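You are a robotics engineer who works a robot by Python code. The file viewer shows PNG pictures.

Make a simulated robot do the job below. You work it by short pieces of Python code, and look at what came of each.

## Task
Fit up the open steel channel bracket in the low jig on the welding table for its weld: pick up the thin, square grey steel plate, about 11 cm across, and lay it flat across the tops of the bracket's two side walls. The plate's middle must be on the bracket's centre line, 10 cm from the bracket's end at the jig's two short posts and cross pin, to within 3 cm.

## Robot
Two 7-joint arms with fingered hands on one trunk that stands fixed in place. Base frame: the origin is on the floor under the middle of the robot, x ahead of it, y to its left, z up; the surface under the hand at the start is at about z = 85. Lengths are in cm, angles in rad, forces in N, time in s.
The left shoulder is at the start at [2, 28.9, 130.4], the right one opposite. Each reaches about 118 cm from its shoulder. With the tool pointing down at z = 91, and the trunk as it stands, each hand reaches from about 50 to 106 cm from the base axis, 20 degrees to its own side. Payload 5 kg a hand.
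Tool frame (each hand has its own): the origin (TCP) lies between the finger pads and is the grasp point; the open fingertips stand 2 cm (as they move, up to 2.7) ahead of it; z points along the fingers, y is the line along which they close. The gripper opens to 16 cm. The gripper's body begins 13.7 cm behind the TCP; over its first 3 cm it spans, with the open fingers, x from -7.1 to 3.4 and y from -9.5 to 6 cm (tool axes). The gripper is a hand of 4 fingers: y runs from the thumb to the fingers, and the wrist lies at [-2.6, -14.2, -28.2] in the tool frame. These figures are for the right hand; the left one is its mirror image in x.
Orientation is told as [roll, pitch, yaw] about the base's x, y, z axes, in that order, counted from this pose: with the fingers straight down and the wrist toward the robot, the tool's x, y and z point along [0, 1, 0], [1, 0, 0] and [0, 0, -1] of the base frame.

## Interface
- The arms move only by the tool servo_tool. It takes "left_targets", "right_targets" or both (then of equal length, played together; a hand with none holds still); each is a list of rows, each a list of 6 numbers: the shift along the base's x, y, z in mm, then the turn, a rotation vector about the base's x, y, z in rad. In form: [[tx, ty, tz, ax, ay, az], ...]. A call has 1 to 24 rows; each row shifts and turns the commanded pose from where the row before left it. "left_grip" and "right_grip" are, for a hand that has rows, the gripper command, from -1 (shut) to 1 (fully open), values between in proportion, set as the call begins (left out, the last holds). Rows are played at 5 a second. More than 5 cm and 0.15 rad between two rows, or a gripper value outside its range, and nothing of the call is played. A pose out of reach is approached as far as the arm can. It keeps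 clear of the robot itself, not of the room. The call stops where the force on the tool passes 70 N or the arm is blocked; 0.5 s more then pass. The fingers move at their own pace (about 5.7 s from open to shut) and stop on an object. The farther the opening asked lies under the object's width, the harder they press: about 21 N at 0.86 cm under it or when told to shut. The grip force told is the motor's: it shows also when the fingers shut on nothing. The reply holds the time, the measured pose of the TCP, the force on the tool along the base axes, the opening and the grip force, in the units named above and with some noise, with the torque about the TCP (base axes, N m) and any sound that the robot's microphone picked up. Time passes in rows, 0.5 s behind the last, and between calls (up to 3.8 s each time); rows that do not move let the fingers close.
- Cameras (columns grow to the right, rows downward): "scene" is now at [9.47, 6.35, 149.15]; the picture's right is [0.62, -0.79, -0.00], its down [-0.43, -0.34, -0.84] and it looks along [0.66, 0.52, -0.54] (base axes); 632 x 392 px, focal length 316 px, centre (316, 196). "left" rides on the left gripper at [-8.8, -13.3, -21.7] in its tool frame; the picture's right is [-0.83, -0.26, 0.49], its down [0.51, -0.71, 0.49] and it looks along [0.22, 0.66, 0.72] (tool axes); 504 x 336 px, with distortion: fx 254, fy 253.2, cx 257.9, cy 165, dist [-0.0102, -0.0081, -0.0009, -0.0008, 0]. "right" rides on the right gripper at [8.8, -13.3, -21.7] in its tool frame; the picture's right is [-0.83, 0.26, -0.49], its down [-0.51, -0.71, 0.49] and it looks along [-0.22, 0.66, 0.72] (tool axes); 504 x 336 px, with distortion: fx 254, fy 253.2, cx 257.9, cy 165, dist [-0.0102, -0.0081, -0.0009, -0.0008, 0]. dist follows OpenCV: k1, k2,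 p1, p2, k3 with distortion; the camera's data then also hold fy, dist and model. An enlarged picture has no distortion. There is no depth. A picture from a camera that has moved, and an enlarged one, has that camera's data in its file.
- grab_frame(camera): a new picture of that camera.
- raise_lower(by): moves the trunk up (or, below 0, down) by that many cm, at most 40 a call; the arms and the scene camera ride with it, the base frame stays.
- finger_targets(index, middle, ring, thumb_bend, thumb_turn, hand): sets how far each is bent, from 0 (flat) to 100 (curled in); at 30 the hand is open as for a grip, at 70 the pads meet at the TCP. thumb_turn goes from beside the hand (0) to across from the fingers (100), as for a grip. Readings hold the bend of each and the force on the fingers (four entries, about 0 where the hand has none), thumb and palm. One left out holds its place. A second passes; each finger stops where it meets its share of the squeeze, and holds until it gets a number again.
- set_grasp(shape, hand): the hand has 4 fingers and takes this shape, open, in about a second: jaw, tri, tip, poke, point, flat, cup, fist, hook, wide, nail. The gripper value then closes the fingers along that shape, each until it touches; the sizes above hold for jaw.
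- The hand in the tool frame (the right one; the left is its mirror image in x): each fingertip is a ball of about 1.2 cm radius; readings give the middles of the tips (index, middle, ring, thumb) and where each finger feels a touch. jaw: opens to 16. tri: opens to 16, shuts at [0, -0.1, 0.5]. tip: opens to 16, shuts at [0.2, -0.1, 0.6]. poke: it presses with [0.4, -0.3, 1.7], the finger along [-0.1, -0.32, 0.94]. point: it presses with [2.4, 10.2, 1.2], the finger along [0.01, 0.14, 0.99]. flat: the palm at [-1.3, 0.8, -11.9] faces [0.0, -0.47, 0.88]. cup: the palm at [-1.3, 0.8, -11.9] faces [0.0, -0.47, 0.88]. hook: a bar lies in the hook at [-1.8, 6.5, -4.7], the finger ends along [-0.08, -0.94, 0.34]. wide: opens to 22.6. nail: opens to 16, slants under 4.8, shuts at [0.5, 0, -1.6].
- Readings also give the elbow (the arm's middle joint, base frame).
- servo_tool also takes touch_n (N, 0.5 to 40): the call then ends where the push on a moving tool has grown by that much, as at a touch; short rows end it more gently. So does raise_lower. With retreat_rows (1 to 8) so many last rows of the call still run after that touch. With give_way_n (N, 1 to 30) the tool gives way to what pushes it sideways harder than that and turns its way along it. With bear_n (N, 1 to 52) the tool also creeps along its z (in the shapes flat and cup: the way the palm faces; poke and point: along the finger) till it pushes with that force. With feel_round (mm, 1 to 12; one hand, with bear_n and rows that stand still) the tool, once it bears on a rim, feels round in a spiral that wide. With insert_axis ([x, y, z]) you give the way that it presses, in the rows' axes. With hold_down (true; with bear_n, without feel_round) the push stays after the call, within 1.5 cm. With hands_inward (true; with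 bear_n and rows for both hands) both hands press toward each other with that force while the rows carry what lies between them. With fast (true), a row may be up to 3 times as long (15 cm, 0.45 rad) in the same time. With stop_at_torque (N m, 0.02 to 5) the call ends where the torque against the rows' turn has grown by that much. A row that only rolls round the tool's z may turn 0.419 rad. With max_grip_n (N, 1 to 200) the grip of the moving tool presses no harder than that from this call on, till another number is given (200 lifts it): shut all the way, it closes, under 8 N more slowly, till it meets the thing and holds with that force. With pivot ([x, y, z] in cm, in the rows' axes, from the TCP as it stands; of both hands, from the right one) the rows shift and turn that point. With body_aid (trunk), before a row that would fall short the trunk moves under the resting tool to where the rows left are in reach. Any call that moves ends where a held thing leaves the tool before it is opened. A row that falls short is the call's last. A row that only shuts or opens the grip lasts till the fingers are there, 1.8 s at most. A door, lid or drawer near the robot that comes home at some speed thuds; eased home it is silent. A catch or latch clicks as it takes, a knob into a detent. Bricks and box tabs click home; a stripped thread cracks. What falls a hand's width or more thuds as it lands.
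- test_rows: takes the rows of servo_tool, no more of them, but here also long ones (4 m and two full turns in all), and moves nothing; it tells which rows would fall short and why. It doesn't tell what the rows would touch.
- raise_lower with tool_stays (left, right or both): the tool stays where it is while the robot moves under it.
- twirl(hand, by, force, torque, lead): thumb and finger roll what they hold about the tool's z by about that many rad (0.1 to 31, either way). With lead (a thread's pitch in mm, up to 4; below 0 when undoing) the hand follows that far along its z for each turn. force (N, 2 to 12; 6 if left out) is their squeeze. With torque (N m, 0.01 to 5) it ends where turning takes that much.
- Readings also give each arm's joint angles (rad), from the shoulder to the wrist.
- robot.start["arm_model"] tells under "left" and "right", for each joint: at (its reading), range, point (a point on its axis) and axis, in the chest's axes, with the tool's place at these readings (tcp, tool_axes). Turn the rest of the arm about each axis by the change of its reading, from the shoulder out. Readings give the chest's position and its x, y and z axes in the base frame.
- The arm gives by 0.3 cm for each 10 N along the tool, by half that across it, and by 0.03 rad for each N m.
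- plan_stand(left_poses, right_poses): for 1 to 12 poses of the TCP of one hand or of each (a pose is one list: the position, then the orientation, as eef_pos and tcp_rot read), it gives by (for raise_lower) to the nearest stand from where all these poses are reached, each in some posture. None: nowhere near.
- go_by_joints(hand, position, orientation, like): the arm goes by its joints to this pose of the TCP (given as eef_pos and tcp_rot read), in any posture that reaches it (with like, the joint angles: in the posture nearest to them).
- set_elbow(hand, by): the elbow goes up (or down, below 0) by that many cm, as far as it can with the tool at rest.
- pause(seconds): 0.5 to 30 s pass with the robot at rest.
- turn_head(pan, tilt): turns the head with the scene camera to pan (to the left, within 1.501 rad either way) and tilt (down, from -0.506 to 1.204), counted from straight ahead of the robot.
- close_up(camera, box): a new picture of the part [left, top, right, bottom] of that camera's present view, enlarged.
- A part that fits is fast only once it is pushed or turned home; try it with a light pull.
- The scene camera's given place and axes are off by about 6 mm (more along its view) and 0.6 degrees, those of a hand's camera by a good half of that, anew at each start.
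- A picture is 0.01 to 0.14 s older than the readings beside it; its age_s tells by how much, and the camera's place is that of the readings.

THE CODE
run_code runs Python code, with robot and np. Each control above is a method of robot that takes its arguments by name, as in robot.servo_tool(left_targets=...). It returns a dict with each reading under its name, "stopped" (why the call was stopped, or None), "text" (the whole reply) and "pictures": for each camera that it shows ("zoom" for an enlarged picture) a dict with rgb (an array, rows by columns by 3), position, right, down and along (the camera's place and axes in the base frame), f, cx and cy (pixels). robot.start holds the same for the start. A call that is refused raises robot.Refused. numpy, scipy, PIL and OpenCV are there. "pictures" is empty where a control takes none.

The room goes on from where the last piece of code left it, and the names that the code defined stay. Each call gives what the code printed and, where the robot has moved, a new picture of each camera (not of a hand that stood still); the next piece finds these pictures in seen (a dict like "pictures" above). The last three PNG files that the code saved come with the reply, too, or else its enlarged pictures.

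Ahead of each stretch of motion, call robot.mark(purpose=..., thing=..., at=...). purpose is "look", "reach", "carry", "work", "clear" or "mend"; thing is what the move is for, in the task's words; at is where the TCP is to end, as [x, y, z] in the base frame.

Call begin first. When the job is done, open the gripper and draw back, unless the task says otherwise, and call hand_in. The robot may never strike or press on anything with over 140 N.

Request:
begin()

```text
The code runs in /workdir/runs/start0.
clock: 0.0
left_eef_pos: [61.96, 55.4, 107.68]
left_tcp_rot: [-0.002, -0.001, -0.001]
left_force: [-0.6, 0.6, -0.1]
left_torque: [0.03, -0.02, -0.02]
left_grip_width: 15.95
left_finger_force: 0.0
left_shape: jaw
left_bend: [30.0, 30.0, 30.0, 30.0, 97.0]
left_finger forces: [0.0, 0.0, 0.0, 0.0, 0.0, 0.0]
left_fingertips: [[-1.09, 9.06, 0.48], [1.9, 9.22, 0.62], [4.76, 9.3, 0.04], [0.02, -9.25, 0.35]]
left_joint angles: [2.833, 0.579, -0.318, 1.967, -0.391, -0.112, -0.262]
left_elbow: [16.41, 53.95, 164.76]
right_eef_pos: [77.54, -8.41, 104.27]
right_tcp_rot: [-0.003, -0.001, -0.001]
right_force: [0.0, -0.1, 0.3]
right_torque: [0.0, -0.02, -0.03]
right_grip_width: 15.97
right_finger_force: 0.0
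right_shape: jaw
right_bend: [30.0, 30.0, 30.0, 30.0, 97.0]
right_finger forces: [0.0, 0.1, 0.0, 0.0, 0.0, 0.0]
right_fingertips: [[1.13, 9.16, 0.53], [-1.87, 9.13, 0.58], [-4.83, 9.3, -0.03], [-0.02, -9.27, 0.23]]
right_joint angles: [2.447, -0.396, 0.01, 1.667, 0.611, -0.136, -0.216]
right_elbow: [31.12, -11.58, 159.75]
trunk travel left (down, up): [-30.5, 38.5]
chest position: [0.88, 0.53, 130.29]
chest axes: [[1.0, -0.0002, -0.0071], [0.0002, 1.0, -0.0035], [0.0071, 0.0035, 1.0]]
head pan, tilt: [0.667, 0.567]
at 0 s; pictures: scene, right, left
```

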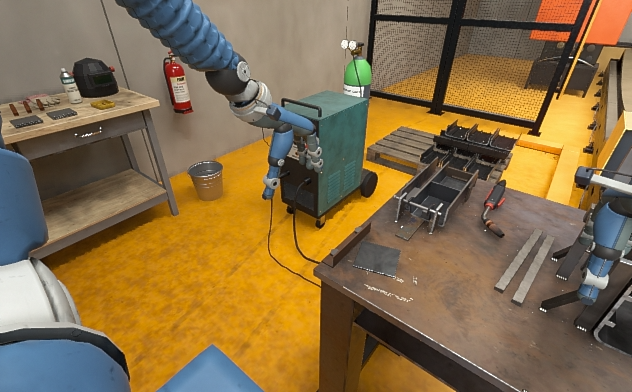

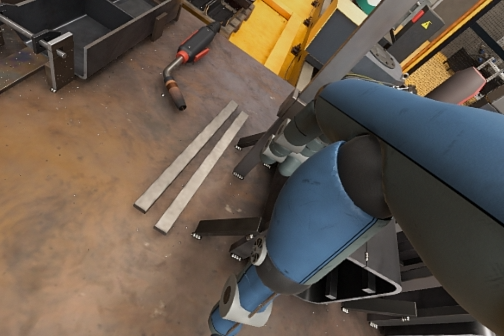

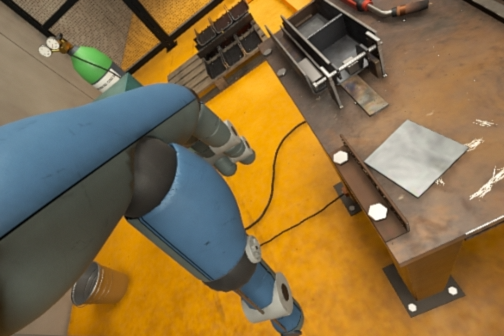

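```python
from PIL import Image
import cv2
print(robot.start.keys())
for k,v in robot.start['pictures'].items():
    print(k,{a:b for a,b in v.items() if a!='rgb'})
z1=robot.close_up(camera='scene',box=[380,140,500,250])
z2=robot.close_up(camera='scene',box=[310,210,430,310])
z3=robot.close_up(camera='left',box=[250,0,410,130])
for z in (z1,z2,z3): print({a:b for a,b in z['pictures']['zoom'].items() if a!='rgb'}, z['pictures']['zoom']['rgb'].shape)
```

```text
dict_keys(['stopped', 'text', 'clock', 'left_eef_pos', 'left_tcp_rot', 'left_force', 'left_torque', 'left_grip_width', 'left_finger_force', 'left_shape', 'left_bend', 'left_finger forces', 'left_fingertips', 'left_joint angles', 'left_elbow', 'right_eef_pos', 'right_tcp_rot', 'right_force', 'right_torque', 'right_grip_width', 'right_finger_force', 'right_shape', 'right_bend', 'right_finger forces', 'right_fingertips', 'right_joint angles', 'right_elbow', 'trunk travel left (down, up)', 'chest position', 'chest axes', 'head pan, tilt', 'pictures', 'arm_model'])
scene {'position': array([  9.47,   6.35, 149.15]), 'right': array([ 0.6184, -0.7858, -0.0017]), 'down': array([-0.4286, -0.3356, -0.8388]), 'along': array([ 0.6586,  0.5195, -0.5444]), 'f': 315.9, 'cx': 316.0, 'cy': 196.0, 'age_s': 0.017}
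right {'position': array([ 64.33,   0.42, 125.89]), 'right': array([ 0.2593, -0.8335,  0.4879]), 'down': array([-0.7093, -0.5072, -0.4896]), 'along': array([ 0.6555, -0.2191, -0.7227]), 'f': 254.0, 'cx': 257.9, 'cy': 165.0, 'fy': 253.2, 'dist': array([-0.0102, -0.0081, -0.0009, -0.0008,  0.    ]), 'model': 'radial', 'age_s': 0.024}
left {'position': array([ 48.6 ,  46.62, 129.32]), 'right': array([-0.2594, -0.8349, -0.4854]), 'down': array([-0.7099,  0.5056, -0.4903]), 'along': array([ 0.6548,  0.2175, -0.7238]), 'f': 254.0, 'cx': 257.9, 'cy': 165.0, 'fy': 253.2, 'dist': array([-0.0102, -0.0081, -0.0009, -0.0008,  0.    ]), 'model': 'radial', 'age_s': 0.026}
{'position': array([  9.47,   6.35, 149.15]), 'right': array([ 0.6184, -0.7858, -0.0017]), 'down': array([-0.4286, -0.3356, -0.8388]), 'along': array([ 0.6586,  0.5195, -0.5444]), 'f': 1125.8, 'cx': -125.9, 'cy': 199.6, 'age_s': 0.017} (392, 632, 3)
{'position': array([  9.47,   6.35, 149.15]), 'right': array([ 0.6184, -0.7858, -0.0017]), 'down': array([-0.4286, -0.3356, -0.8388]), 'along': array([ 0.6586,  0.5195, -0.5444]), 'f': 1238.4, 'cx': 104.3, 'cy': -54.9, 'age_s': 0.017} (392, 632, 3)
{'position': array([ 48.6 ,  46.62, 129.32]), 'right': array([-0.2594, -0.8349, -0.4854]), 'down': array([-0.7099,  0.5056, -0.4903]), 'along': array([ 0.6548,  0.2175, -0.7238]), 'f': 636.3, 'cx': 68.5, 'cy': 419.6, 'age_s': 0.026} (332, 504, 3)
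at 0 s; pictures: 002_zoom.png, 003_zoom.png, 004_zoom.png
```

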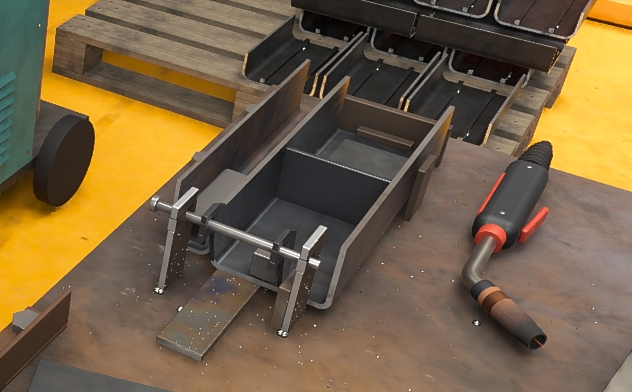

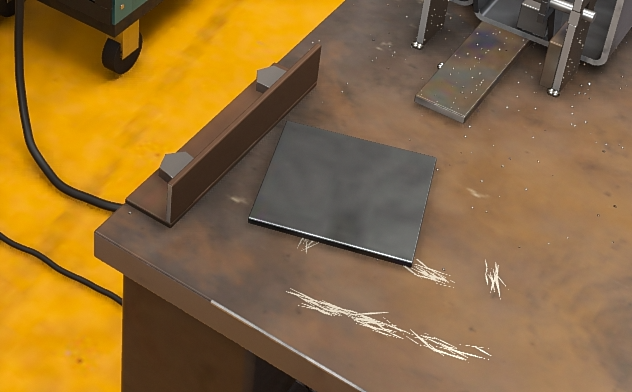

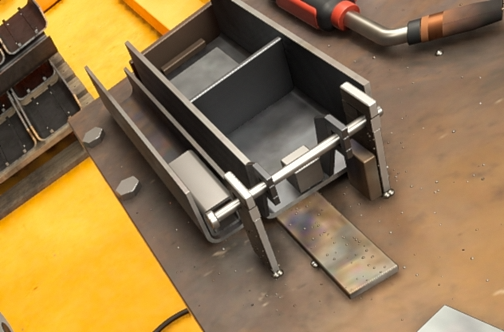

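```python
def Z(cam,box,name,scale=2):
    p=robot.close_up(camera=cam,box=box)['pictures']['zoom']
    im=Image.fromarray(p['rgb']); im=im.resize((im.width*scale,im.height*scale),Image.LANCZOS); im.save(name)
    return p
def ray(p,u,v,s=1):
    u=(u+0.5)/s-0.5; v=(v+0.5)/s-0.5
    if 'dist' in p:
        K=np.array([[p['f'],0,p['cx']],[0,p.get('fy',p['f']),p['cy']],[0,0,1]])
        x,y=cv2.undistortPoints(np.array([[[u,v]]],float),K,np.array(p['dist']))[0,0]
    else:
        x=(u-p['cx'])/p['f']; y=(v-p['cy'])/p.get('fy',p['f'])
    d=p['right']*x+p['down']*y+p['along']
    return np.array(p['position']),d/np.linalg.norm(d)
def onz(p,u,v,z,s=1):
    o,d=ray(p,u,v,s); return o+d*(z-o[2])/d[2]
def tri(*rs):
    A=np.zeros((3,3));b=np.zeros(3)
    for o,d in rs:
        M=np.eye(3)-np.outer(d,d);A+=M;b+=M@o
    x=np.linalg.solve(A,b)
    return x,[float(np.linalg.norm(np.cross(x-o,d))) for o,d in rs]
def proj(p,X,s=1):
    r=np.array(X)-p['position']; z=r@p['along']
    return np.array([(p['cx']+p['f']*(r@p['right'])/z+0.5)*s-0.5,(p['cy']+p.get('fy',p['f'])*(r@p['down'])/z+0.5)*s-0.5])
sp=Z('scene',[328,226,428,288],'sp.png')
lp=Z('left',[340,105,490,205],'lp.png')
sj=Z('scene',[385,150,495,235],'sj.png')
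```

```text
at 0 s; pictures: sp.png, lp.png, sj.png
```

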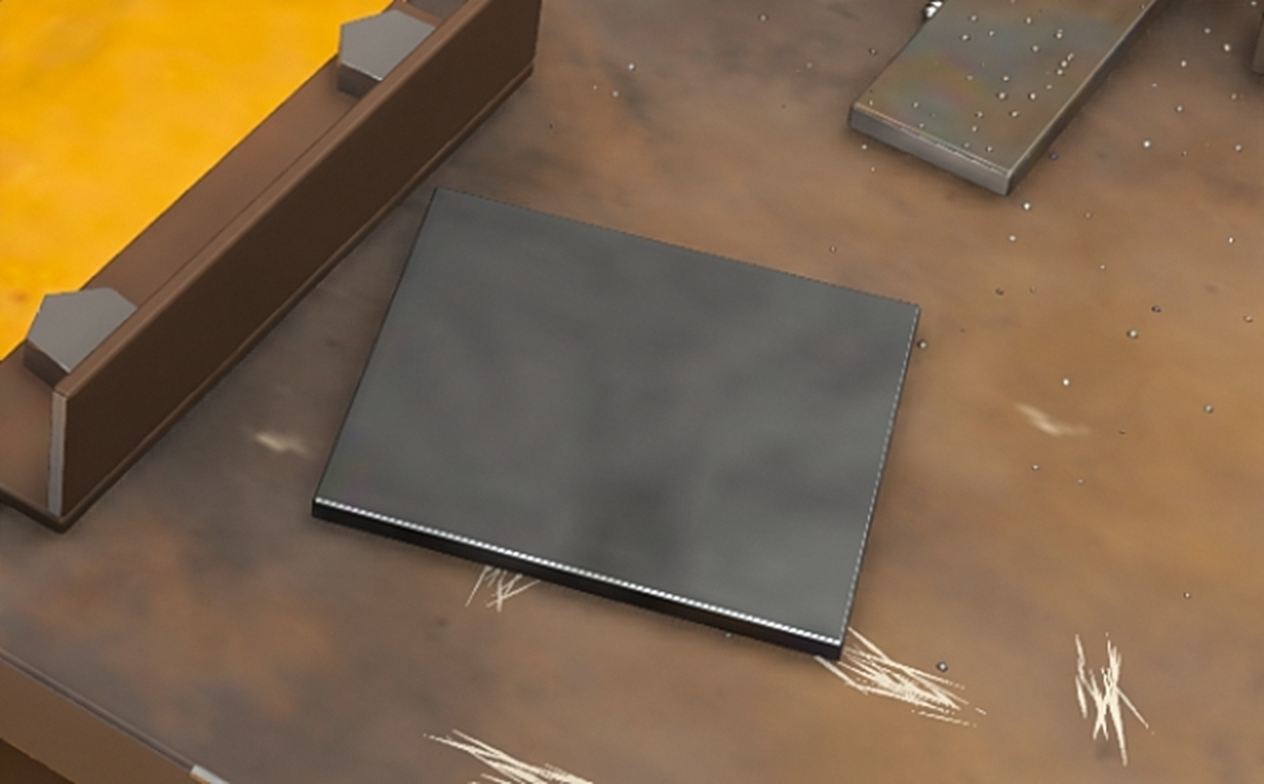

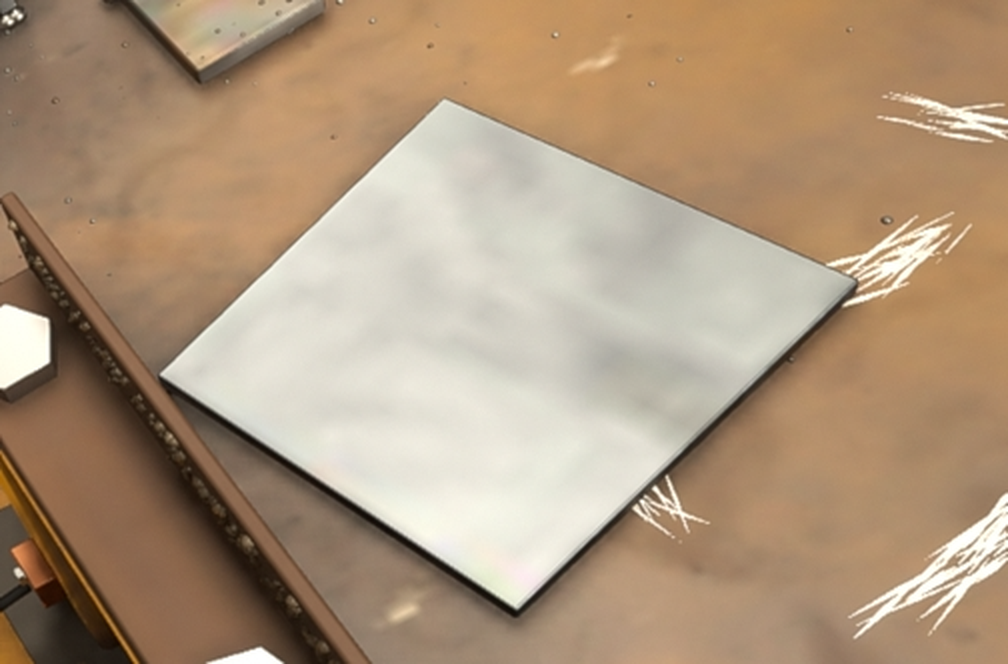

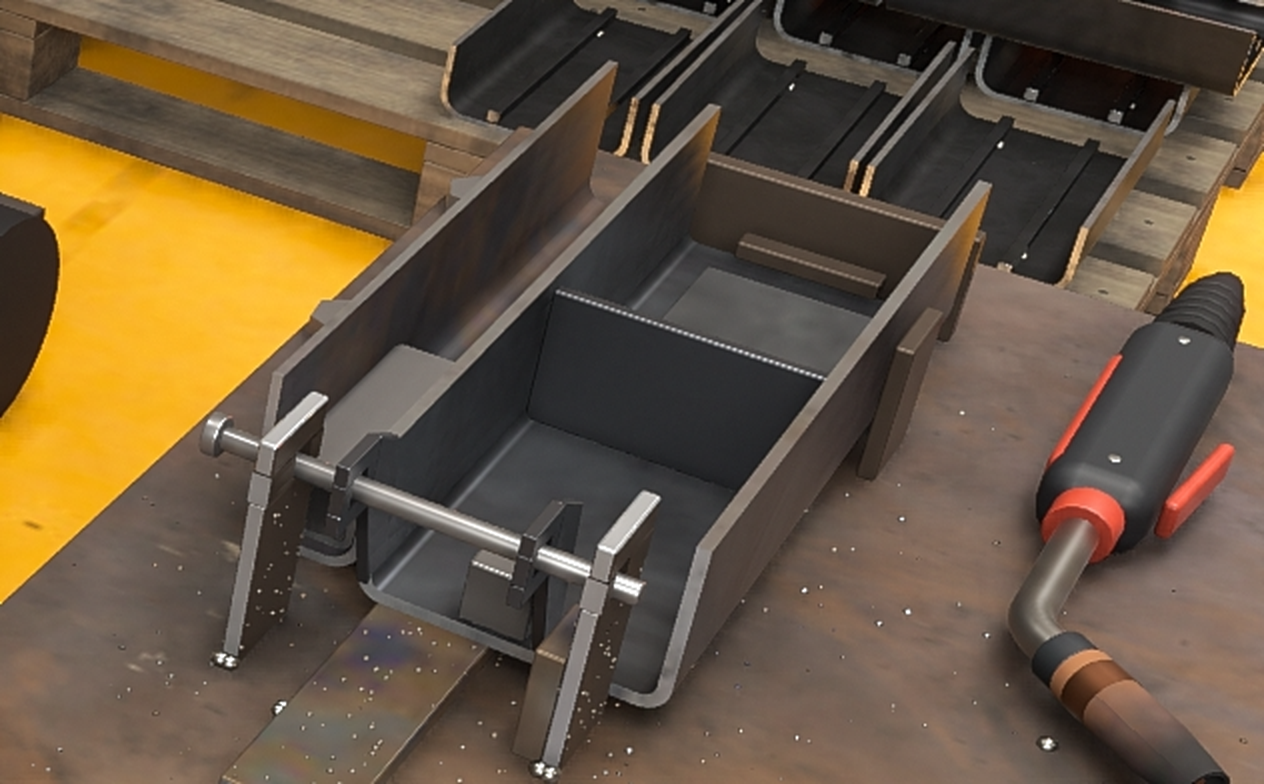

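```python
lj=Z('left',[255,0,405,110],'lj.png',3)
rj=Z('right',[0,0,200,110],'rj.png',3)
S=[(436,188),(920,307),(842,641),(315,498)]
L=[(161,376),(446,98),(857,281),(517,607)]
P=[]
for s,l in zip(S,L):
    x,e=tri(ray(sp,*s,2),ray(lp,*l,2));P.append(x);print(x.round(2),np.round(e,2), onz(sp,*s,85.5,2).round(2), onz(lp,*l,85.5,2).round(2))
P=np.array(P);print(P.mean(0),[np.linalg.norm(P[i]-P[i-1]) for i in range(4)])
```

```text
[74.59 40.1  86.32] [0.07 0.07] [75.52 40.53 85.5 ] [75.01 40.01 85.5 ]
[78.16 29.34 86.1 ] [0.03 0.03] [78.85 29.55 85.5 ] [78.53 29.12 85.5 ]
[67.76 26.14 86.16] [0.04 0.04] [68.42 26.34 85.5 ] [68.02 25.85 85.5 ]
[64.31 36.87 86.37] [0.02 0.02] [65.08 37.28 85.5 ] [64.6  36.68 85.5 ]
[71.20346738 33.11184448 86.23582524] [np.float64(10.778399843927012), np.float64(11.340433035273362), np.float64(10.875596942108176), np.float64(11.269305622797448)]
at 0 s; pictures: lj.png, rj.png
```

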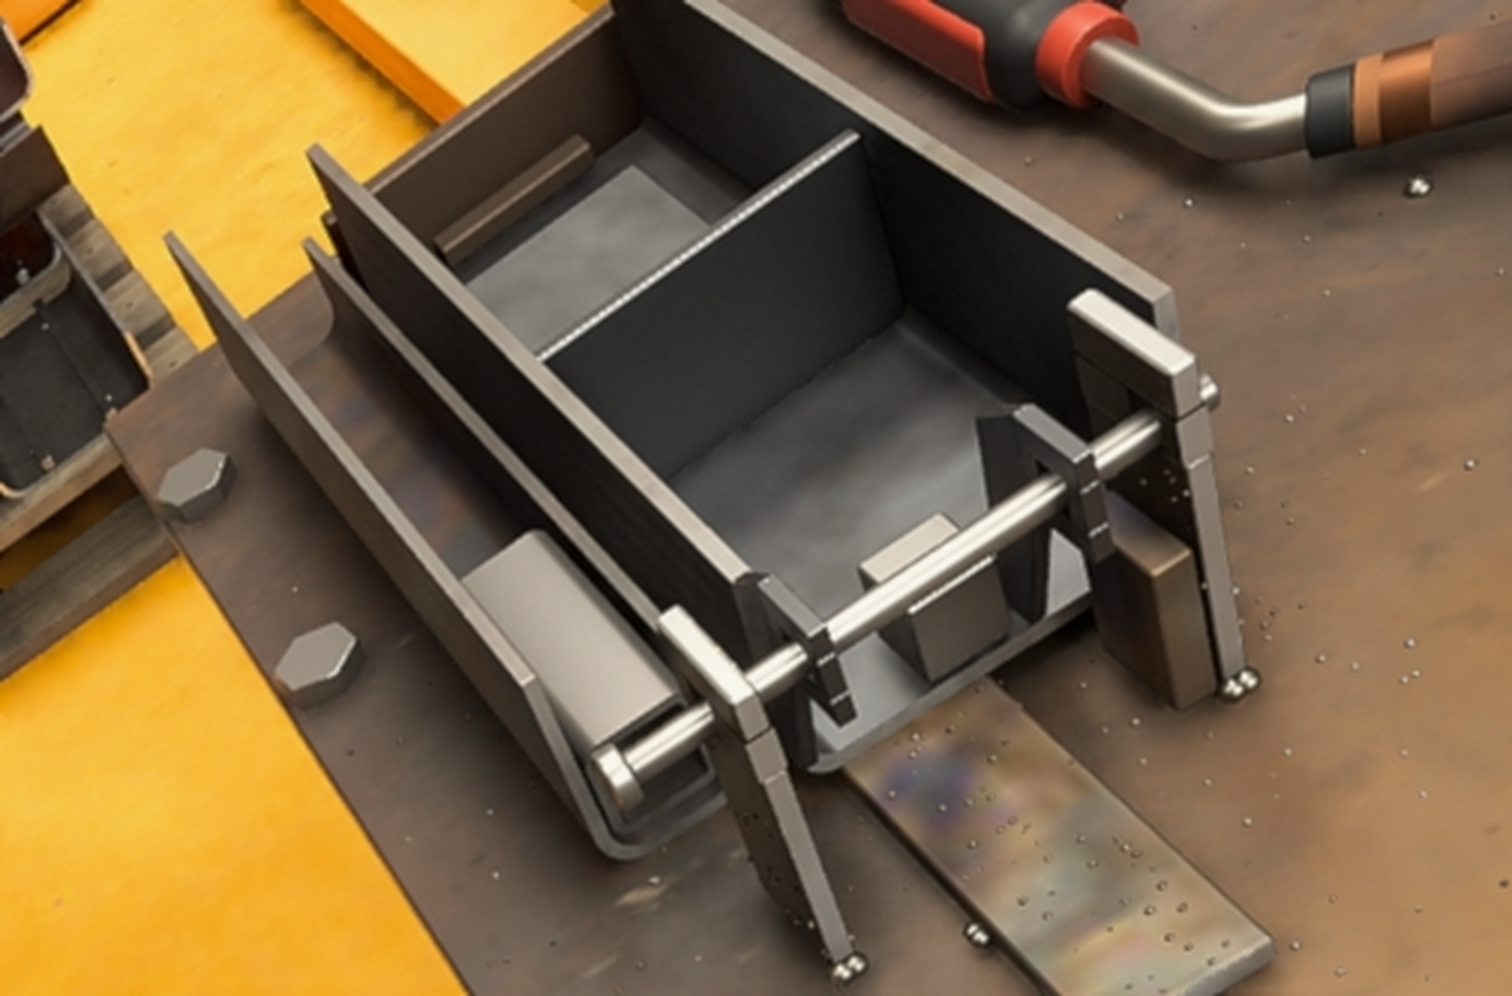

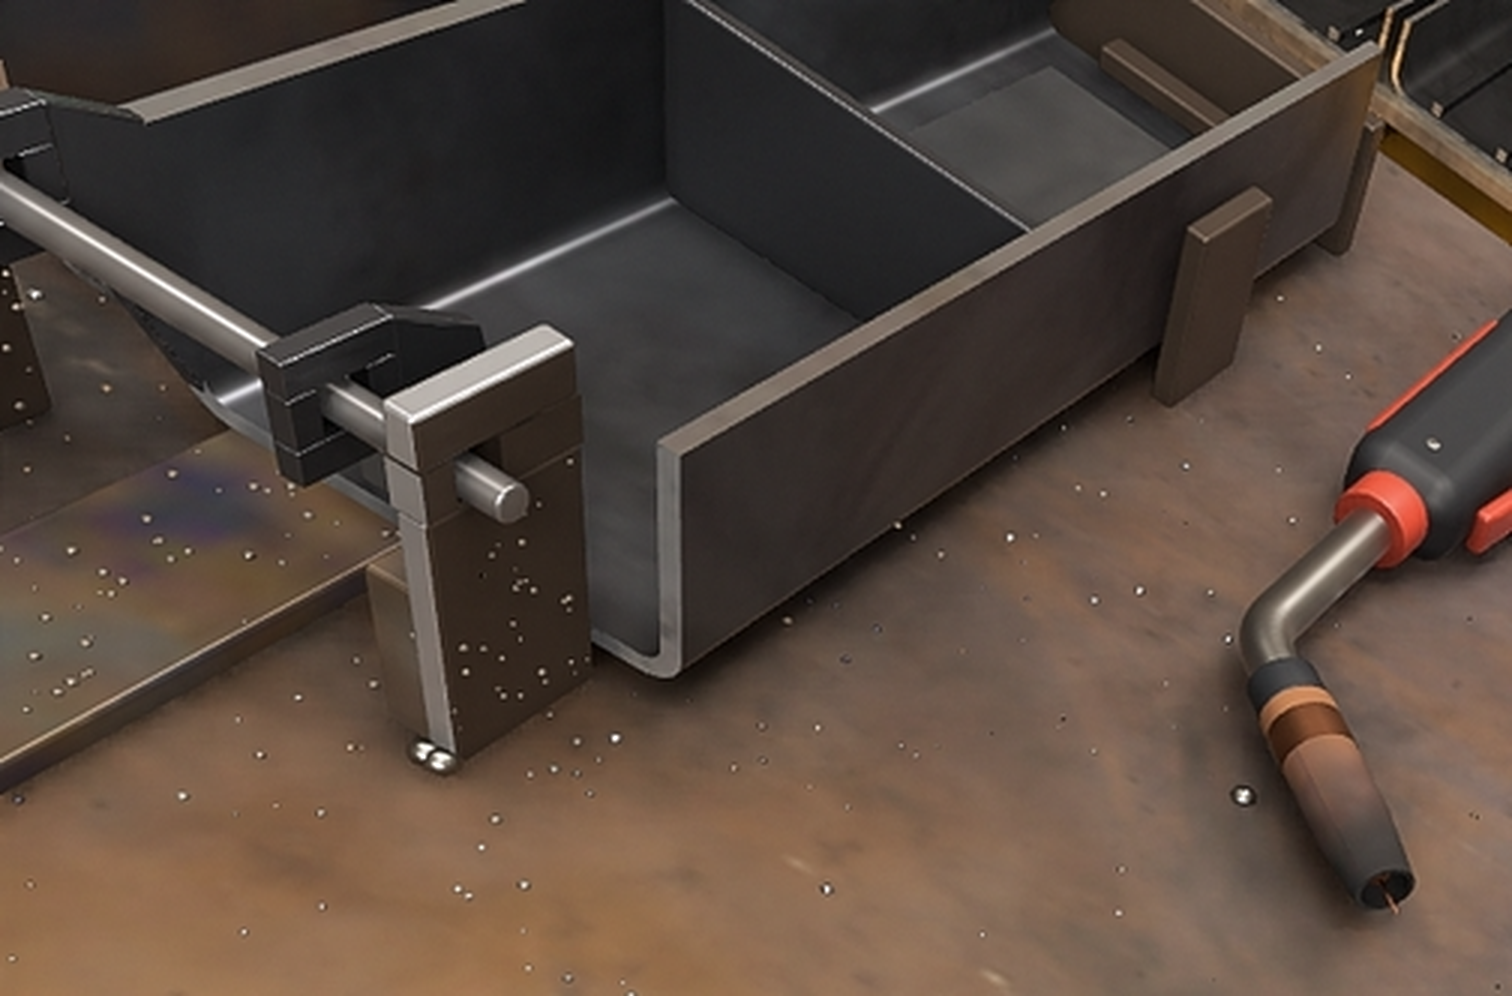

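```python
pts={
'Rwall near outer top':[(sj,712,549,2),(lj,1171,287,3),(rj,680,456,3)],
'Rwall near inner top':[(sj,697,545,2),(lj,1152,302,3),(rj,658,441,3)],
'Rwall far outer top':[(sj,991,184,2),(rj,1380,47,3)],
'Lwall far top':[(sj,714,105,2),(lj,313,148,3)],
'Lwall near top':[(sj,393,432,2),(lj,741,578,3),(rj,135,112,3)],
'rib L':[(sj,557,291,2),(lj,540,359,3)],
'rib R':[(sj,826,379,2),(lj,855,135,3)],
'Rpost top far-right':[(sj,660,496,2),(lj,1094,289,3),(rj,573,339,3)],
'Rpost top near-right':[(sj,614,550,2),(lj,1196,361,3),(rj,412,422,3)],
'Lpost top far-right':[(sj,327,396,2),(lj,679,604,3)],
'Rpost bead':[(sj,545,770,2),(lj,1240,684,3),(rj,433,757,3)],
'Lpost bead':[(sj,225,660,2),(lj,848,967,3)],
'spatter':[(sj,1047,744,2),(lj,1419,186,3),(rj,1243,796,3)],
'side ch near top':[(sj,279,373,2),(lj,530,683,3)],
'side ch far top':[(sj,612,63,2),(lj,170,234,3)],
'strip corner top L':[(sp,853,108,2),(lp,199,69,2)],
'spatter by plate':[(sp,942,666,2),(lp,886,220,2)],
'chalk':[(sp,1055,420,2),(lp,598,62,2)],
}
Q={}
for k,v in pts.items():
    x,e=tri(*[ray(*a) for a in v]);Q[k]=x;print(k,x.round(2),np.round(e,2))
    if len(v)==3:
        x,e=tri(*[ray(*a) for a in v[1:]]);print('    hands only',x.round(2),np.round(e,2))
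zz=z2['pictures']['zoom']
for n,u,v in [('fence near base',170,225),('fence far base',318,85),('table corner',95,231)]:
    print(n,onz(zz,u,v,85.7).round(2))
for z in (88,89,90,91): print(z,onz(zz,170,183,z).round(2),onz(zz,321,45,z).round(2))
# thickness
for t in (0.3,0.4,0.5,0.6): print(t,proj(sp,P[3]-[0,0,t],2)-proj(sp,P[3],2))
```

```text
Rwall near outer top [96.15 23.31 93.19] [0.07 0.04 0.05]
    hands only [96.13 23.35 93.2 ] [0.02 0.02]
Rwall near inner top [96.16 23.8  93.15] [0.08 0.05 0.08]
    hands only [96.14 23.84 93.18] [0.05 0.05]
Rwall far outer top [127.79  22.96  93.75] [0.19 0.19]
Lwall far top [129.5   34.43  92.76] [0.07 0.07]
Lwall near top [96.19 34.5  93.2 ] [0.12 0.18 0.1 ]
    hands only [96.17 34.55 93.16] [0.13 0.13]
rib L [110.71  33.97  92.41] [0.06 0.06]
rib R [110.92  23.89  92.29] [0. 0.]
Rpost top far-right [95.73 25.24 94.75] [0.09 0.1  0.13]
    hands only [95.71 25.29 94.77] [0.1 0.1]
Rpost top near-right [91.65 25.27 94.72] [0.1  0.12 0.06]
    hands only [91.64 25.32 94.68] [0.08 0.08]
Lpost top far-right [94.58 36.43 94.7 ] [0.1 0.1]
Rpost bead [91.39 25.58 85.68] [0.04 0.04 0.04]
    hands only [91.38 25.6  85.68] [0.03 0.03]
Lpost bead [90.18 36.78 85.7 ] [0.07 0.07]
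spatter [103.99  12.64  85.37] [0.12 0.06 0.07]
    hands only [103.96  12.66  85.48] [0. 0.]
side ch near top [98.36 39.71 92.46] [0.17 0.17]
side ch far top [132.16  39.7   92.14] [0.07 0.07]
strip corner top L [83.54 33.68 86.22] [0.02 0.02]
spatter by plate [69.03 24.37 85.57] [0.01 0.01]
chalk [77.25 25.6  85.42] [0.11 0.11]
fence near base [60.86 41.09 85.7 ]
fence far base [80.6  40.68 85.7 ]
table corner [57.18 44.86 85.7 ]
88 [62.25 42.17 88.  ] [82.59 41.79 88.  ]
89 [61.39 41.58 89.  ] [81.39 41.21 89.  ]
90 [60.53 41.   90.  ] [80.2  40.63 90.  ]
91 [59.66 40.41 91.  ] [79.   40.05 91.  ]
0.3 [-0.8567624   9.98218615]
0.4 [-1.14162979 13.30119188]
0.5 [-1.42613828 16.616016  ]
0.6 [-1.71028854 19.92666641]
at 0 s; pictures: none, as the robot has not moved
```

```python
a=Z('scene',[235,115,345,205],'hand.png')
b=Z('left',[170,90,290,190],'lf.png')
c=Z('scene',[540,215,632,320],'rhand.png')
print(robot.plan_stand(left_poses=[[71.2,33.1,88.2,0,0,0.31],[106.2,29,95.8,0,0,0],[106.2,29,101,0,0,0]]))
print(robot.plan_stand(right_poses=[[71.2,33.1,88.2,0,0,0.31],[106.2,29,95.8,0,0,0],[106.2,29,101,0,0,0]]))
print(robot.test_rows(left_targets=[[92,-223,-100,0,0,0.31],[0,0,-95,0,0,0],[0,0,140,0,0,0],[350,-41,0,0,0,-0.31],[0,0,-64,0,0,0]])['text'])
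print(robot.start['arm_model']['left'])
```

```text
{'stopped': None, 'text': 'by: None', 'by': None, 'pictures': {}}
{'stopped': None, 'text': 'by: None', 'by': None, 'pictures': {}}
left hand would fall short: row 4, 5 (row 4: the arm is stretched; short by 3.5 cm and 0.035 rad; no clear posture reaches the last pose from here; it does with the tool turned by [0.0, -0.524, 0.0] rad about the base axes; with body_aid the robot looks for a place from which the rows are in reach)
left fingertips at the last pose, as now bent (base frame): [[115.1, 27.8, 95.5], [115.2, 30.8, 95.4], [115.3, 33.7, 96.0], [96.7, 28.9, 95.7]]
{'at': [2.83215, 0.57875, -0.318, 1.96681, -0.3913, -0.11135, -0.26232], 'range': [[-1.15192, 2.96706], [-0.40143, 2.56563], [-2.56563, 2.56563], [0.03491, 2.51327], [-2.86234, 2.86234], [-2.00713, 2.00713], [-3.00197, 3.00197]], 'point': [[1.07, 20.37, 0.17], [1.07, 28.45, 0.2], [4.41, 35.75, 10.95], [15.18, 53.69, 34.49], [26.28, 56.22, 26.95], [45.75, 57.15, 6.74], [49.11, 57.18, 2.4]], 'axis': [[0.0, -1.0, -0.0035], [-0.9547, -0.0011, 0.2977], [-0.2492, -0.5441, -0.8012], [-0.4532, 0.7966, -0.4], [-0.6935, -0.0331, 0.7197], [0.2053, -0.9666, 0.1534], [-0.6125, -0.0047, 0.7905]], 'slides': [False, False, False, False, False, False, False], 'tcp': [60.37, 54.67, -21.27], 'tool_axes': [[-0.0003, 1.0, 0.0056], [0.9999, 0.0003, 0.0134], [0.0134, 0.0056, -0.9999]]}
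at 0 s; pictures: scene, hand.png, lf.png, rhand.png
```

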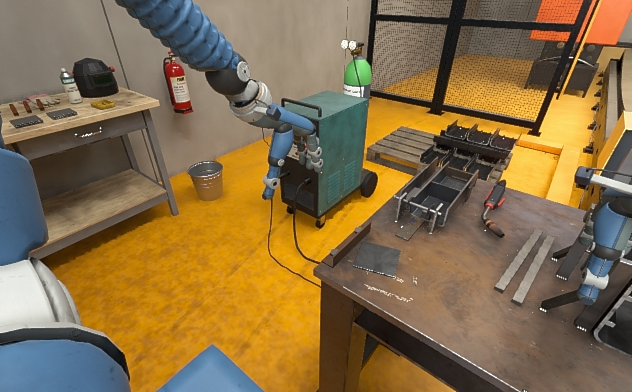

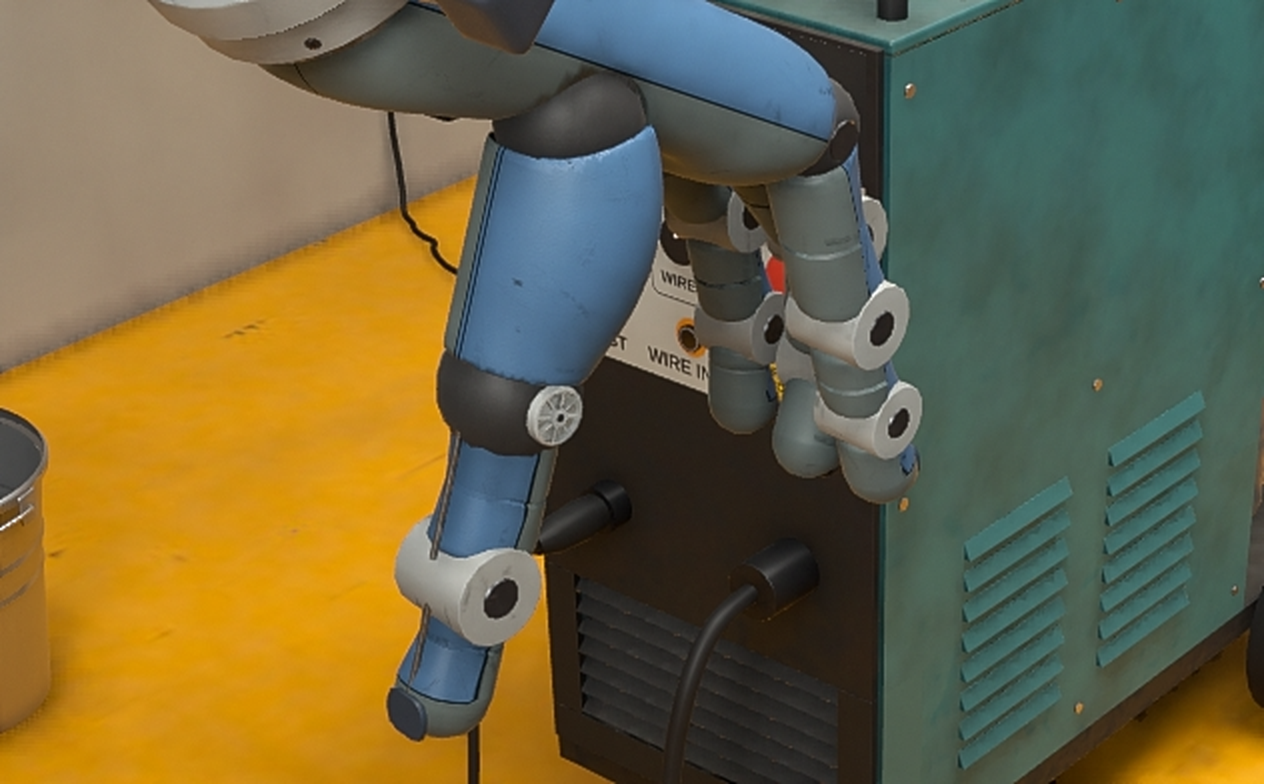

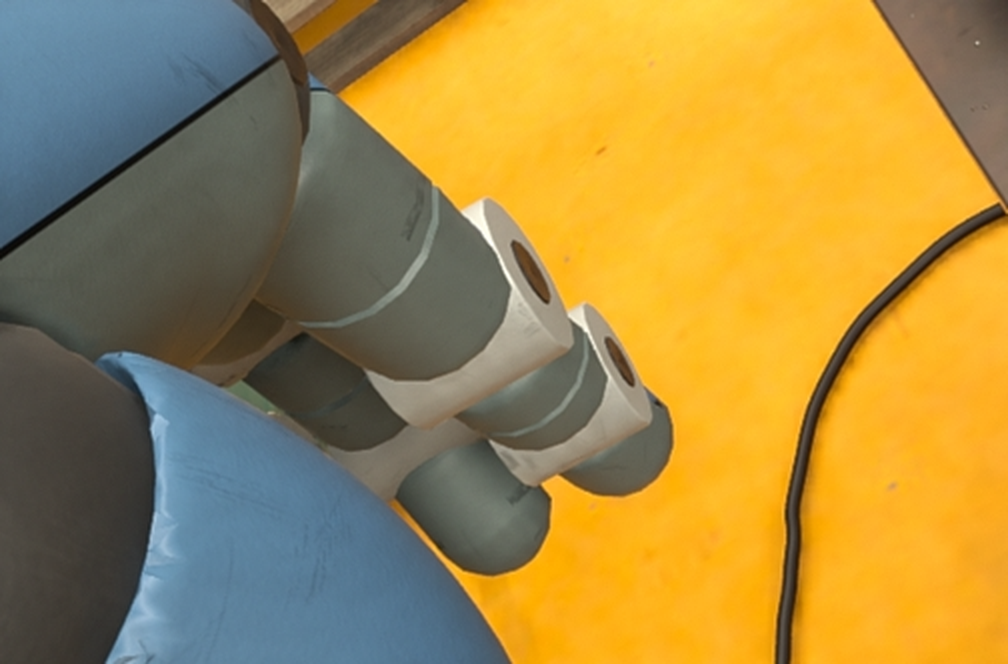

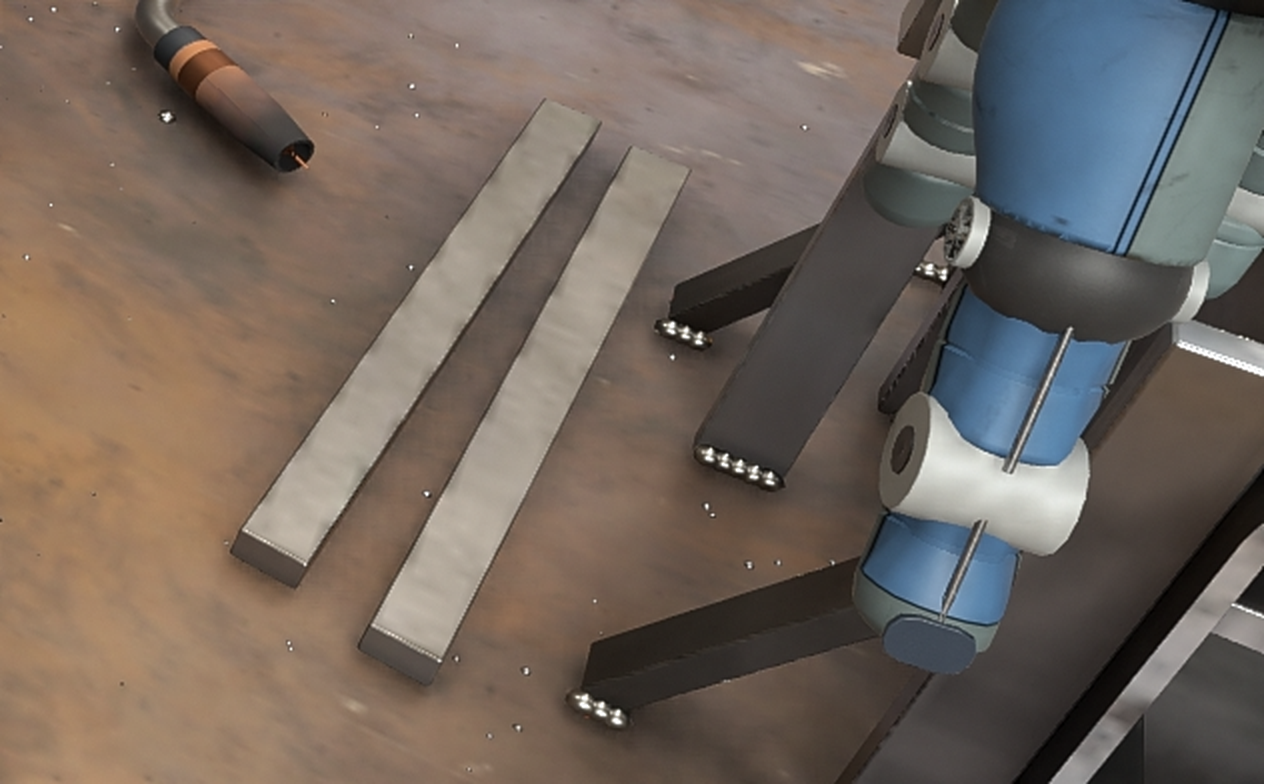

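```python
for x in (104,105,106.2,107):
    print(x,[ (z,robot.plan_stand(left_poses=[[x,29,z,0,0,0]])['by']) for z in (95.5,97,98.5,100)])
print(robot.plan_stand(left_poses=[[71.2,33.1,88.2,0,0,0.31]]))
from scipy.spatial.transform import Rotation as Rot
from scipy.optimize import least_squares
AM=robot.start['arm_model']['left']
CP=np.array(robot.start['chest position']);CA=np.array(robot.start['chest axes']).T
R0=np.array([[0,1,0],[1,0,0],[0,0,-1]],float).T
def fk(q,dz=0,CP=CP,CA=CA):
    T=np.eye(4);pts=[]
    for i in range(7):
        a=np.array(AM['axis'][i]);p=np.array(AM['point'][i])
        pts.append(CP+[0,0,dz]+CA@(T[:3,:3]@p+T[:3,3]))
        R=Rot.from_rotvec(a/np.linalg.norm(a)*(q[i]-AM['at'][i])).as_matrix()
        M=np.eye(4);M[:3,:3]=R;M[:3,3]=p-R@p;T=T@M
    return CP+[0,0,dz]+CA@(T[:3,:3]@AM['tcp']+T[:3,3]),CA@T[:3,:3]@np.array(AM['tool_axes']).T,pts
def toolR(rpy): return Rot.from_euler('xyz',rpy).as_matrix()@R0
q0=np.array(robot.start['left_joint angles'])
print(fk(q0)[:2])
lo,hi=np.array(AM['range']).T
def ik(pos,rpy,dz,q=q0):
    def f(x):
        p,R,_=fk(x,dz);return np.r_[p-pos,50*Rot.from_matrix(R@toolR(rpy).T).as_rotvec(),0.05*(x-q)]
    s=least_squares(f,q,bounds=(lo,hi));return s.x,np.linalg.norm(s.fun[:3])
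for dz in (0,-5,-10,-15,-20):
    for pos,rpy in (([106.2,29,96],[0,0,0]),([71.2,33.1,88.2],[0,0,.31])):
        q,e=ik(np.array(pos),rpy,dz);print(dz,pos,q.round(2),round(e,2))
```

```text
104 [(95.5, None), (97, None), (98.5, None), (100, None)]
105 [(95.5, None), (97, None), (98.5, None), (100, None)]
106.2 [(95.5, None), (97, None), (98.5, None), (100, None)]
107 [(95.5, None), (97, None), (98.5, None), (100, None)]
{'stopped': None, 'text': 'by: 0.0', 'by': 0.0, 'pictures': {}}
(array([ 61.10177073,  55.09479417, 108.42970852]), array([[-4.30933780e-04,  9.99994575e-01,  6.38174234e-03],
       [ 1.00002100e+00,  5.22907025e-04,  1.24023666e-03],
       [ 1.24227757e-03,  6.37992400e-03, -1.00001567e+00]]))
0 [106.2, 29, 96] [ 1.57  0.04  0.1   0.16 -0.09 -0.73 -0.02] 3.07
0 [71.2, 33.1, 88.2] [ 2.2  -0.08 -0.12  1.87  0.24  0.29  0.1 ] 0.0
-5 [106.2, 29, 96] [ 1.62  0.06  0.42  0.16 -0.43 -0.8   0.01] 2.87
-5 [71.2, 33.1, 88.2] [ 2.3  -0.1  -0.13  1.9   0.21  0.21  0.13] 0.0
-10 [106.2, 29, 96] [ 1.68  0.06  0.44  0.16 -0.45 -0.85  0.01] 2.89
-10 [71.2, 33.1, 88.2] [ 2.4  -0.11 -0.14  1.92  0.16  0.13  0.17] 0.0
-15 [106.2, 29, 96] [ 1.73  0.07  0.49  0.16 -0.5  -0.91  0.02] 3.11
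-15 [71.2, 33.1, 88.2] [ 2.49 -0.12 -0.15  1.92  0.12  0.04  0.21] 0.0
-20 [106.2, 29, 96] [ 1.79  0.06  0.44  0.16 -0.45 -0.95  0.01] 3.54
-20 [71.2, 33.1, 88.2] [ 2.57 -0.13 -0.15  1.91  0.07 -0.05  0.24] 0.0
at 0 s; pictures: scene
```

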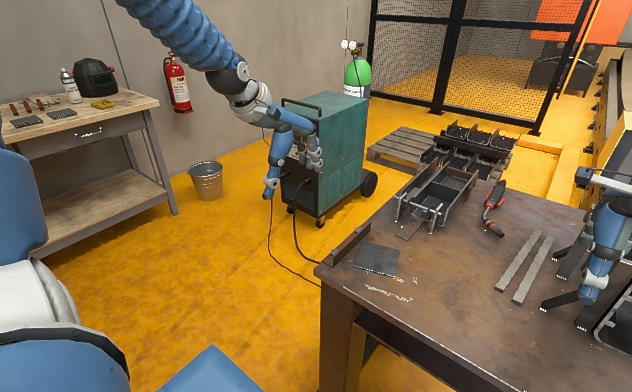

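```python
p0=np.array(robot.start['left_eef_pos'])
for pit in (0,0.05):
  for z in (95,98):
    out=[]
    for x in np.arange(100,104.6,0.5):
        d=(np.array([x,29,z])-p0)*10
        t=robot.test_rows(left_targets=[[*d,0,pit,0]])['text'].split('\n')[0]
        out.append((float(x),t[t.find('short by'):][:32] if 'short by' in t else 'ok'))
    print(pit,z,out)
def onY(p,u,v,y,s):
    o,d=ray(p,u,v,s);return o+d*(y-o[1])/d[1]
for n,u,v,dy in [('MCP',843,143,-2.4),('PIP',882,326,-2.5),('DIP',897,422,-2.4),('tip',879,463,-1.1),('th tip',447,692,0),('th IP',500,599,-1.5),('th MCP',560,417,-1.8),('th base',570,125,0)]:
    print(n,(onY(a,u,v,p0[1]+dy,2)-p0).round(2))
for t in robot.start['left_fingertips']:
    print(proj(a,p0+R0@t,2).round(0),proj(b,p0+R0@t,2).round(0))
```

```text
0 95 [(100.0, 'ok'), (100.5, 'ok'), (101.0, 'ok'), (101.5, 'ok'), (102.0, 'ok'), (102.5, 'ok'), (103.0, 'short by 0.6 cm and 0.0 rad; no '), (103.5, 'short by 1.2 cm and 0.0 rad; no '), (104.0, 'short by 1.8 cm and 0.0 rad; no '), (104.5, 'short by 2.4 cm and 0.0 rad; no ')]
0 98 [(100.0, 'ok'), (100.5, 'ok'), (101.0, 'ok'), (101.5, 'ok'), (102.0, 'ok'), (102.5, 'ok'), (103.0, 'short by 0.4 cm and 0.0 rad; no '), (103.5, 'short by 1.0 cm and 0.0 rad; no '), (104.0, 'short by 1.6 cm and 0.0 rad; no '), (104.5, 'short by 2.2 cm and 0.0 rad; no ')]
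0.05 95 [(100.0, 'ok'), (100.5, 'ok'), (101.0, 'ok'), (101.5, 'short by 0.5 cm and 0.0 rad; no '), (102.0, 'short by 1.1 cm and 0.0 rad; no '), (102.5, 'short by 1.6 cm and 0.0 rad; no '), (103.0, 'short by 2.2 cm and 0.0 rad; no '), (103.5, 'short by 2.8 cm and 0.0 rad; no '), (104.0, 'short by 3.4 cm and 0.0 rad; no '), (104.5, 'short by 4.0 cm and 0.0 rad; no ')]
0.05 98 [(100.0, 'ok'), (100.5, 'ok'), (101.0, 'ok'), (101.5, 'ok'), (102.0, 'short by 0.9 cm and 0.0 rad; no '), (102.5, 'short by 1.4 cm and 0.0 rad; no '), (103.0, 'short by 2.0 cm and 0.0 rad; no '), (103.5, 'short by 2.6 cm and 0.0 rad; no '), (104.0, 'short by 3.2 cm and 0.0 rad; no '), (104.5, 'short by 3.8 cm and 0.0 rad; no ')]
MCP [ 5.97 -2.4  12.13]
PIP [ 7.69 -2.5   5.8 ]
DIP [ 8.6  -2.4   2.16]
tip [ 9.36 -1.1  -0.03]
th tip [-8.86  0.    0.02]
th IP [-7.97 -1.5   3.17]
th MCP [-5.51 -1.8   7.8 ]
th base [-2.61  0.   14.71]
[873. 479.] [611. 436.]
[804. 454.] [488. 512.]
[738. 413.] [355. 567.]
[438. 709.] [ 873. 1504.]
at 0 s; pictures: scene
```

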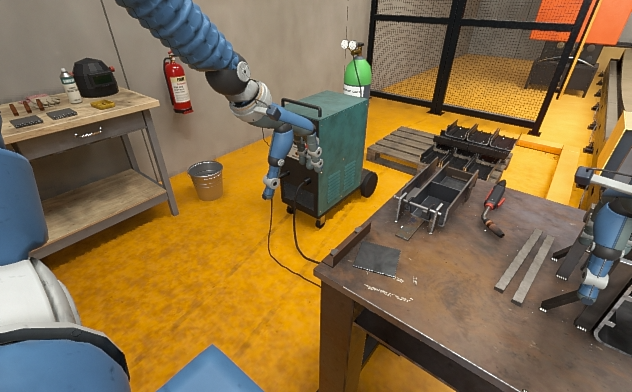

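```python
last=robot.start
def show(r):
    global last; last=r
    for k in ('stopped','clock','left_eef_pos','left_tcp_rot','left_force','left_torque','left_grip_width','left_finger_force','left_bend','left_finger forces','left_fingertips','left_joint angles'):
        print(k,r.get(k))
    print('tips base',tips(r).round(2).tolist())
    for k in r:
        if k not in robot.start: print('  +',k,r[k])
def tips(r): return np.array(r['left_eef_pos'])+np.array(r['left_fingertips'])@toolR(r['left_tcp_rot']).T
from math import comb
def path(ctrl,rpy,n,r=None):
    r=r or last
    C=np.array([r['left_eef_pos']]+[list(c) for c in ctrl],float);m=len(C)-1
    t=np.linspace(0,1,400);B=sum(comb(m,i)*(t**i*(1-t)**(m-i))[:,None]*C[i] for i in range(m+1))
    s=np.r_[0,np.cumsum(np.linalg.norm(np.diff(B,axis=0),axis=1))]
    u=(1-np.cos(np.linspace(0,np.pi,n+1)))/2
    X=np.stack([np.interp(u*s[-1],s,B[:,k]) for k in range(3)],1)
    w=Rot.from_matrix(toolR(rpy)@toolR(r['left_tcp_rot']).T).as_rotvec()
    return np.c_[np.diff(X,axis=0)*10,np.diff(u)[:,None]*w].tolist()
yaw=0.309;ex=np.array([np.cos(yaw),np.sin(yaw),0]);ey=np.array([-np.sin(yaw),np.cos(yaw),0])
G=P.mean(0)-4.3*ex-0.2*ey;G[2]=91.5
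rows=path([[G[0],G[1],104],G],[0,0.06,yaw],14)
print(G,robot.test_rows(left_targets=rows)['text'])
robot.mark(purpose='reach',thing='square grey steel plate',at=[float(G[0]),float(G[1]),87.3])
r=robot.finger_targets(index=22,middle=22,ring=0,thumb_bend=62,hand='left');show(r)
r=robot.servo_tool(left_targets=rows);show(r)
```

```text
[67.16794455 31.6136604  91.5       ] every row is in reach
left fingertips at the last pose, as now bent (base frame): [[76.0, 33.2, 90.6], [75.1, 36.1, 90.5], [74.4, 38.9, 91.1], [58.1, 28.7, 91.9]]
stopped None
clock 2.4
left_eef_pos [61.87, 55.52, 107.81]
left_tcp_rot [-0.002, 0.001, -0.001]
left_force [1.0, 0.3, -0.5]
left_torque [-0.01, 0.04, 0.01]
left_grip_width 14.84
left_finger_force 0.2
left_bend [23.0, 22.0, 2.0, 18.0, 99.0]
left_finger forces [0.0, 0.0, 0.1, 0.0, 0.0, 0.0]
left_fingertips [[-1.33, 11.03, -0.36], [1.95, 11.41, 0.33], [5.73, 15.37, -3.59], [-0.64, -5.28, 0.81]]
left_joint angles [2.838, 0.578, -0.319, 1.969, -0.391, -0.113, -0.262]
tips base [[72.9, 54.18, 108.16], [73.28, 57.46, 107.46], [77.25, 61.24, 111.37], [56.59, 54.88, 107.01]]
  + left_mean force [0.14, 0.1, -0.02]
  + right_mean force [-0.02, 0.06, -0.04]
stopped None
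clock 5.7
left_eef_pos [67.09, 31.38, 91.64]
left_tcp_rot [-0.004, 0.065, 0.309]
left_force [0.2, 0.1, 0.6]
left_torque [-0.02, -0.06, -0.03]
left_grip_width 16.6
left_finger_force 0.1
left_bend [22.0, 22.0, 0.0, 18.0, 100.0]
left_finger forces [0.0, 0.0, 0.0, 0.0, 0.0, 0.0]
left_fingertips [[-1.33, 11.03, -0.36], [1.95, 11.41, 0.33], [5.72, 15.51, -3.87], [-0.4, -7.04, 0.82]]
left_joint angles [2.334, -0.119, -0.113, 2.005, 0.141, 0.225, 0.218]
tips base [[78.0, 33.47, 91.29], [77.32, 36.69, 90.56], [80.33, 41.63, 94.47], [60.47, 28.84, 91.28]]
  + left joints allow a turn about the tool's z of [3.84, -0.349]
at 6 s; pictures: scene, left
```

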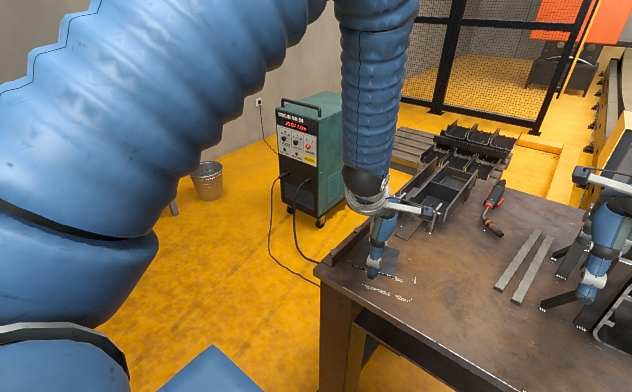

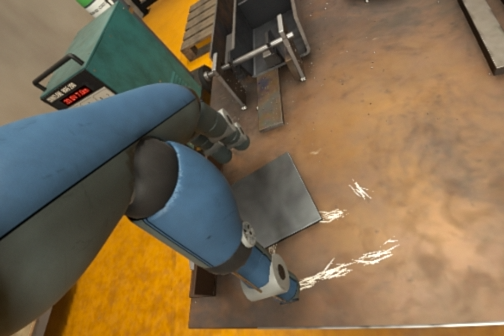

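```python
print(r['text'])
a=Z('scene',[325,185,445,295],'hand.png')
b=Z('left',[170,90,400,320],'lf.png')
g=robot.grab_frame(camera='right');print(g.keys())
Image.fromarray(g['pictures']['right']['rgb']).save('r.png')
import inspect
print(robot.finger_targets.__doc__)
```

```text
clock: 5.7
left_eef_pos: [67.09, 31.38, 91.64]
left_tcp_rot: [-0.004, 0.065, 0.309]
left_force: [0.2, 0.1, 0.6]
left_torque: [-0.02, -0.06, -0.03]
left_grip_width: 16.6
left_finger_force: 0.1
left_shape: fingers
left_bend: [22.0, 22.0, 0.0, 18.0, 100.0]
left_finger forces: [0.0, 0.0, 0.0, 0.0, 0.0, 0.0]
left_fingertips: [[-1.33, 11.03, -0.36], [1.95, 11.41, 0.33], [5.72, 15.51, -3.87], [-0.4, -7.04, 0.82]]
left_joint angles: [2.334, -0.119, -0.113, 2.005, 0.141, 0.225, 0.218]
left_elbow: [36.77, 23.82, 158.68]
right_eef_pos: [77.49, -8.37, 104.26]
right_tcp_rot: [-0.005, 0.0, -0.001]
right_force: [-0.7, 0.5, -0.1]
right_torque: [-0.05, 0.01, 0.0]
right_grip_width: 15.97
right_finger_force: 0.0
right_shape: jaw
right_bend: [30.0, 30.0, 30.0, 30.0, 97.0]
right_finger forces: [0.0, 0.0, 0.0, 0.1, 0.1, 0.0]
right_fingertips: [[1.13, 9.16, 0.53], [-1.87, 9.13, 0.58], [-4.83, 9.3, -0.03], [-0.02, -9.27, 0.23]]
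right_joint angles: [2.452, -0.407, 0.009, 1.669, 0.614, -0.14, -0.211]
right_elbow: [31.09, -11.24, 159.83]
left joints allow a turn about the tool's z of: [3.84, -0.349]
trunk travel left (down, up): [-30.5, 38.5]
chest position: [1.05, 0.22, 130.33]
chest axes: [[1.0, -0.0001, -0.0081], [0.0001, 1.0, -0.0015], [0.0081, 0.0015, 1.0]]
head pan, tilt: [0.667, 0.567]
dict_keys(['stopped', 'text', 'taken', 'pictures'])
None
at 6 s; pictures: hand.png, lf.png, r.png
```

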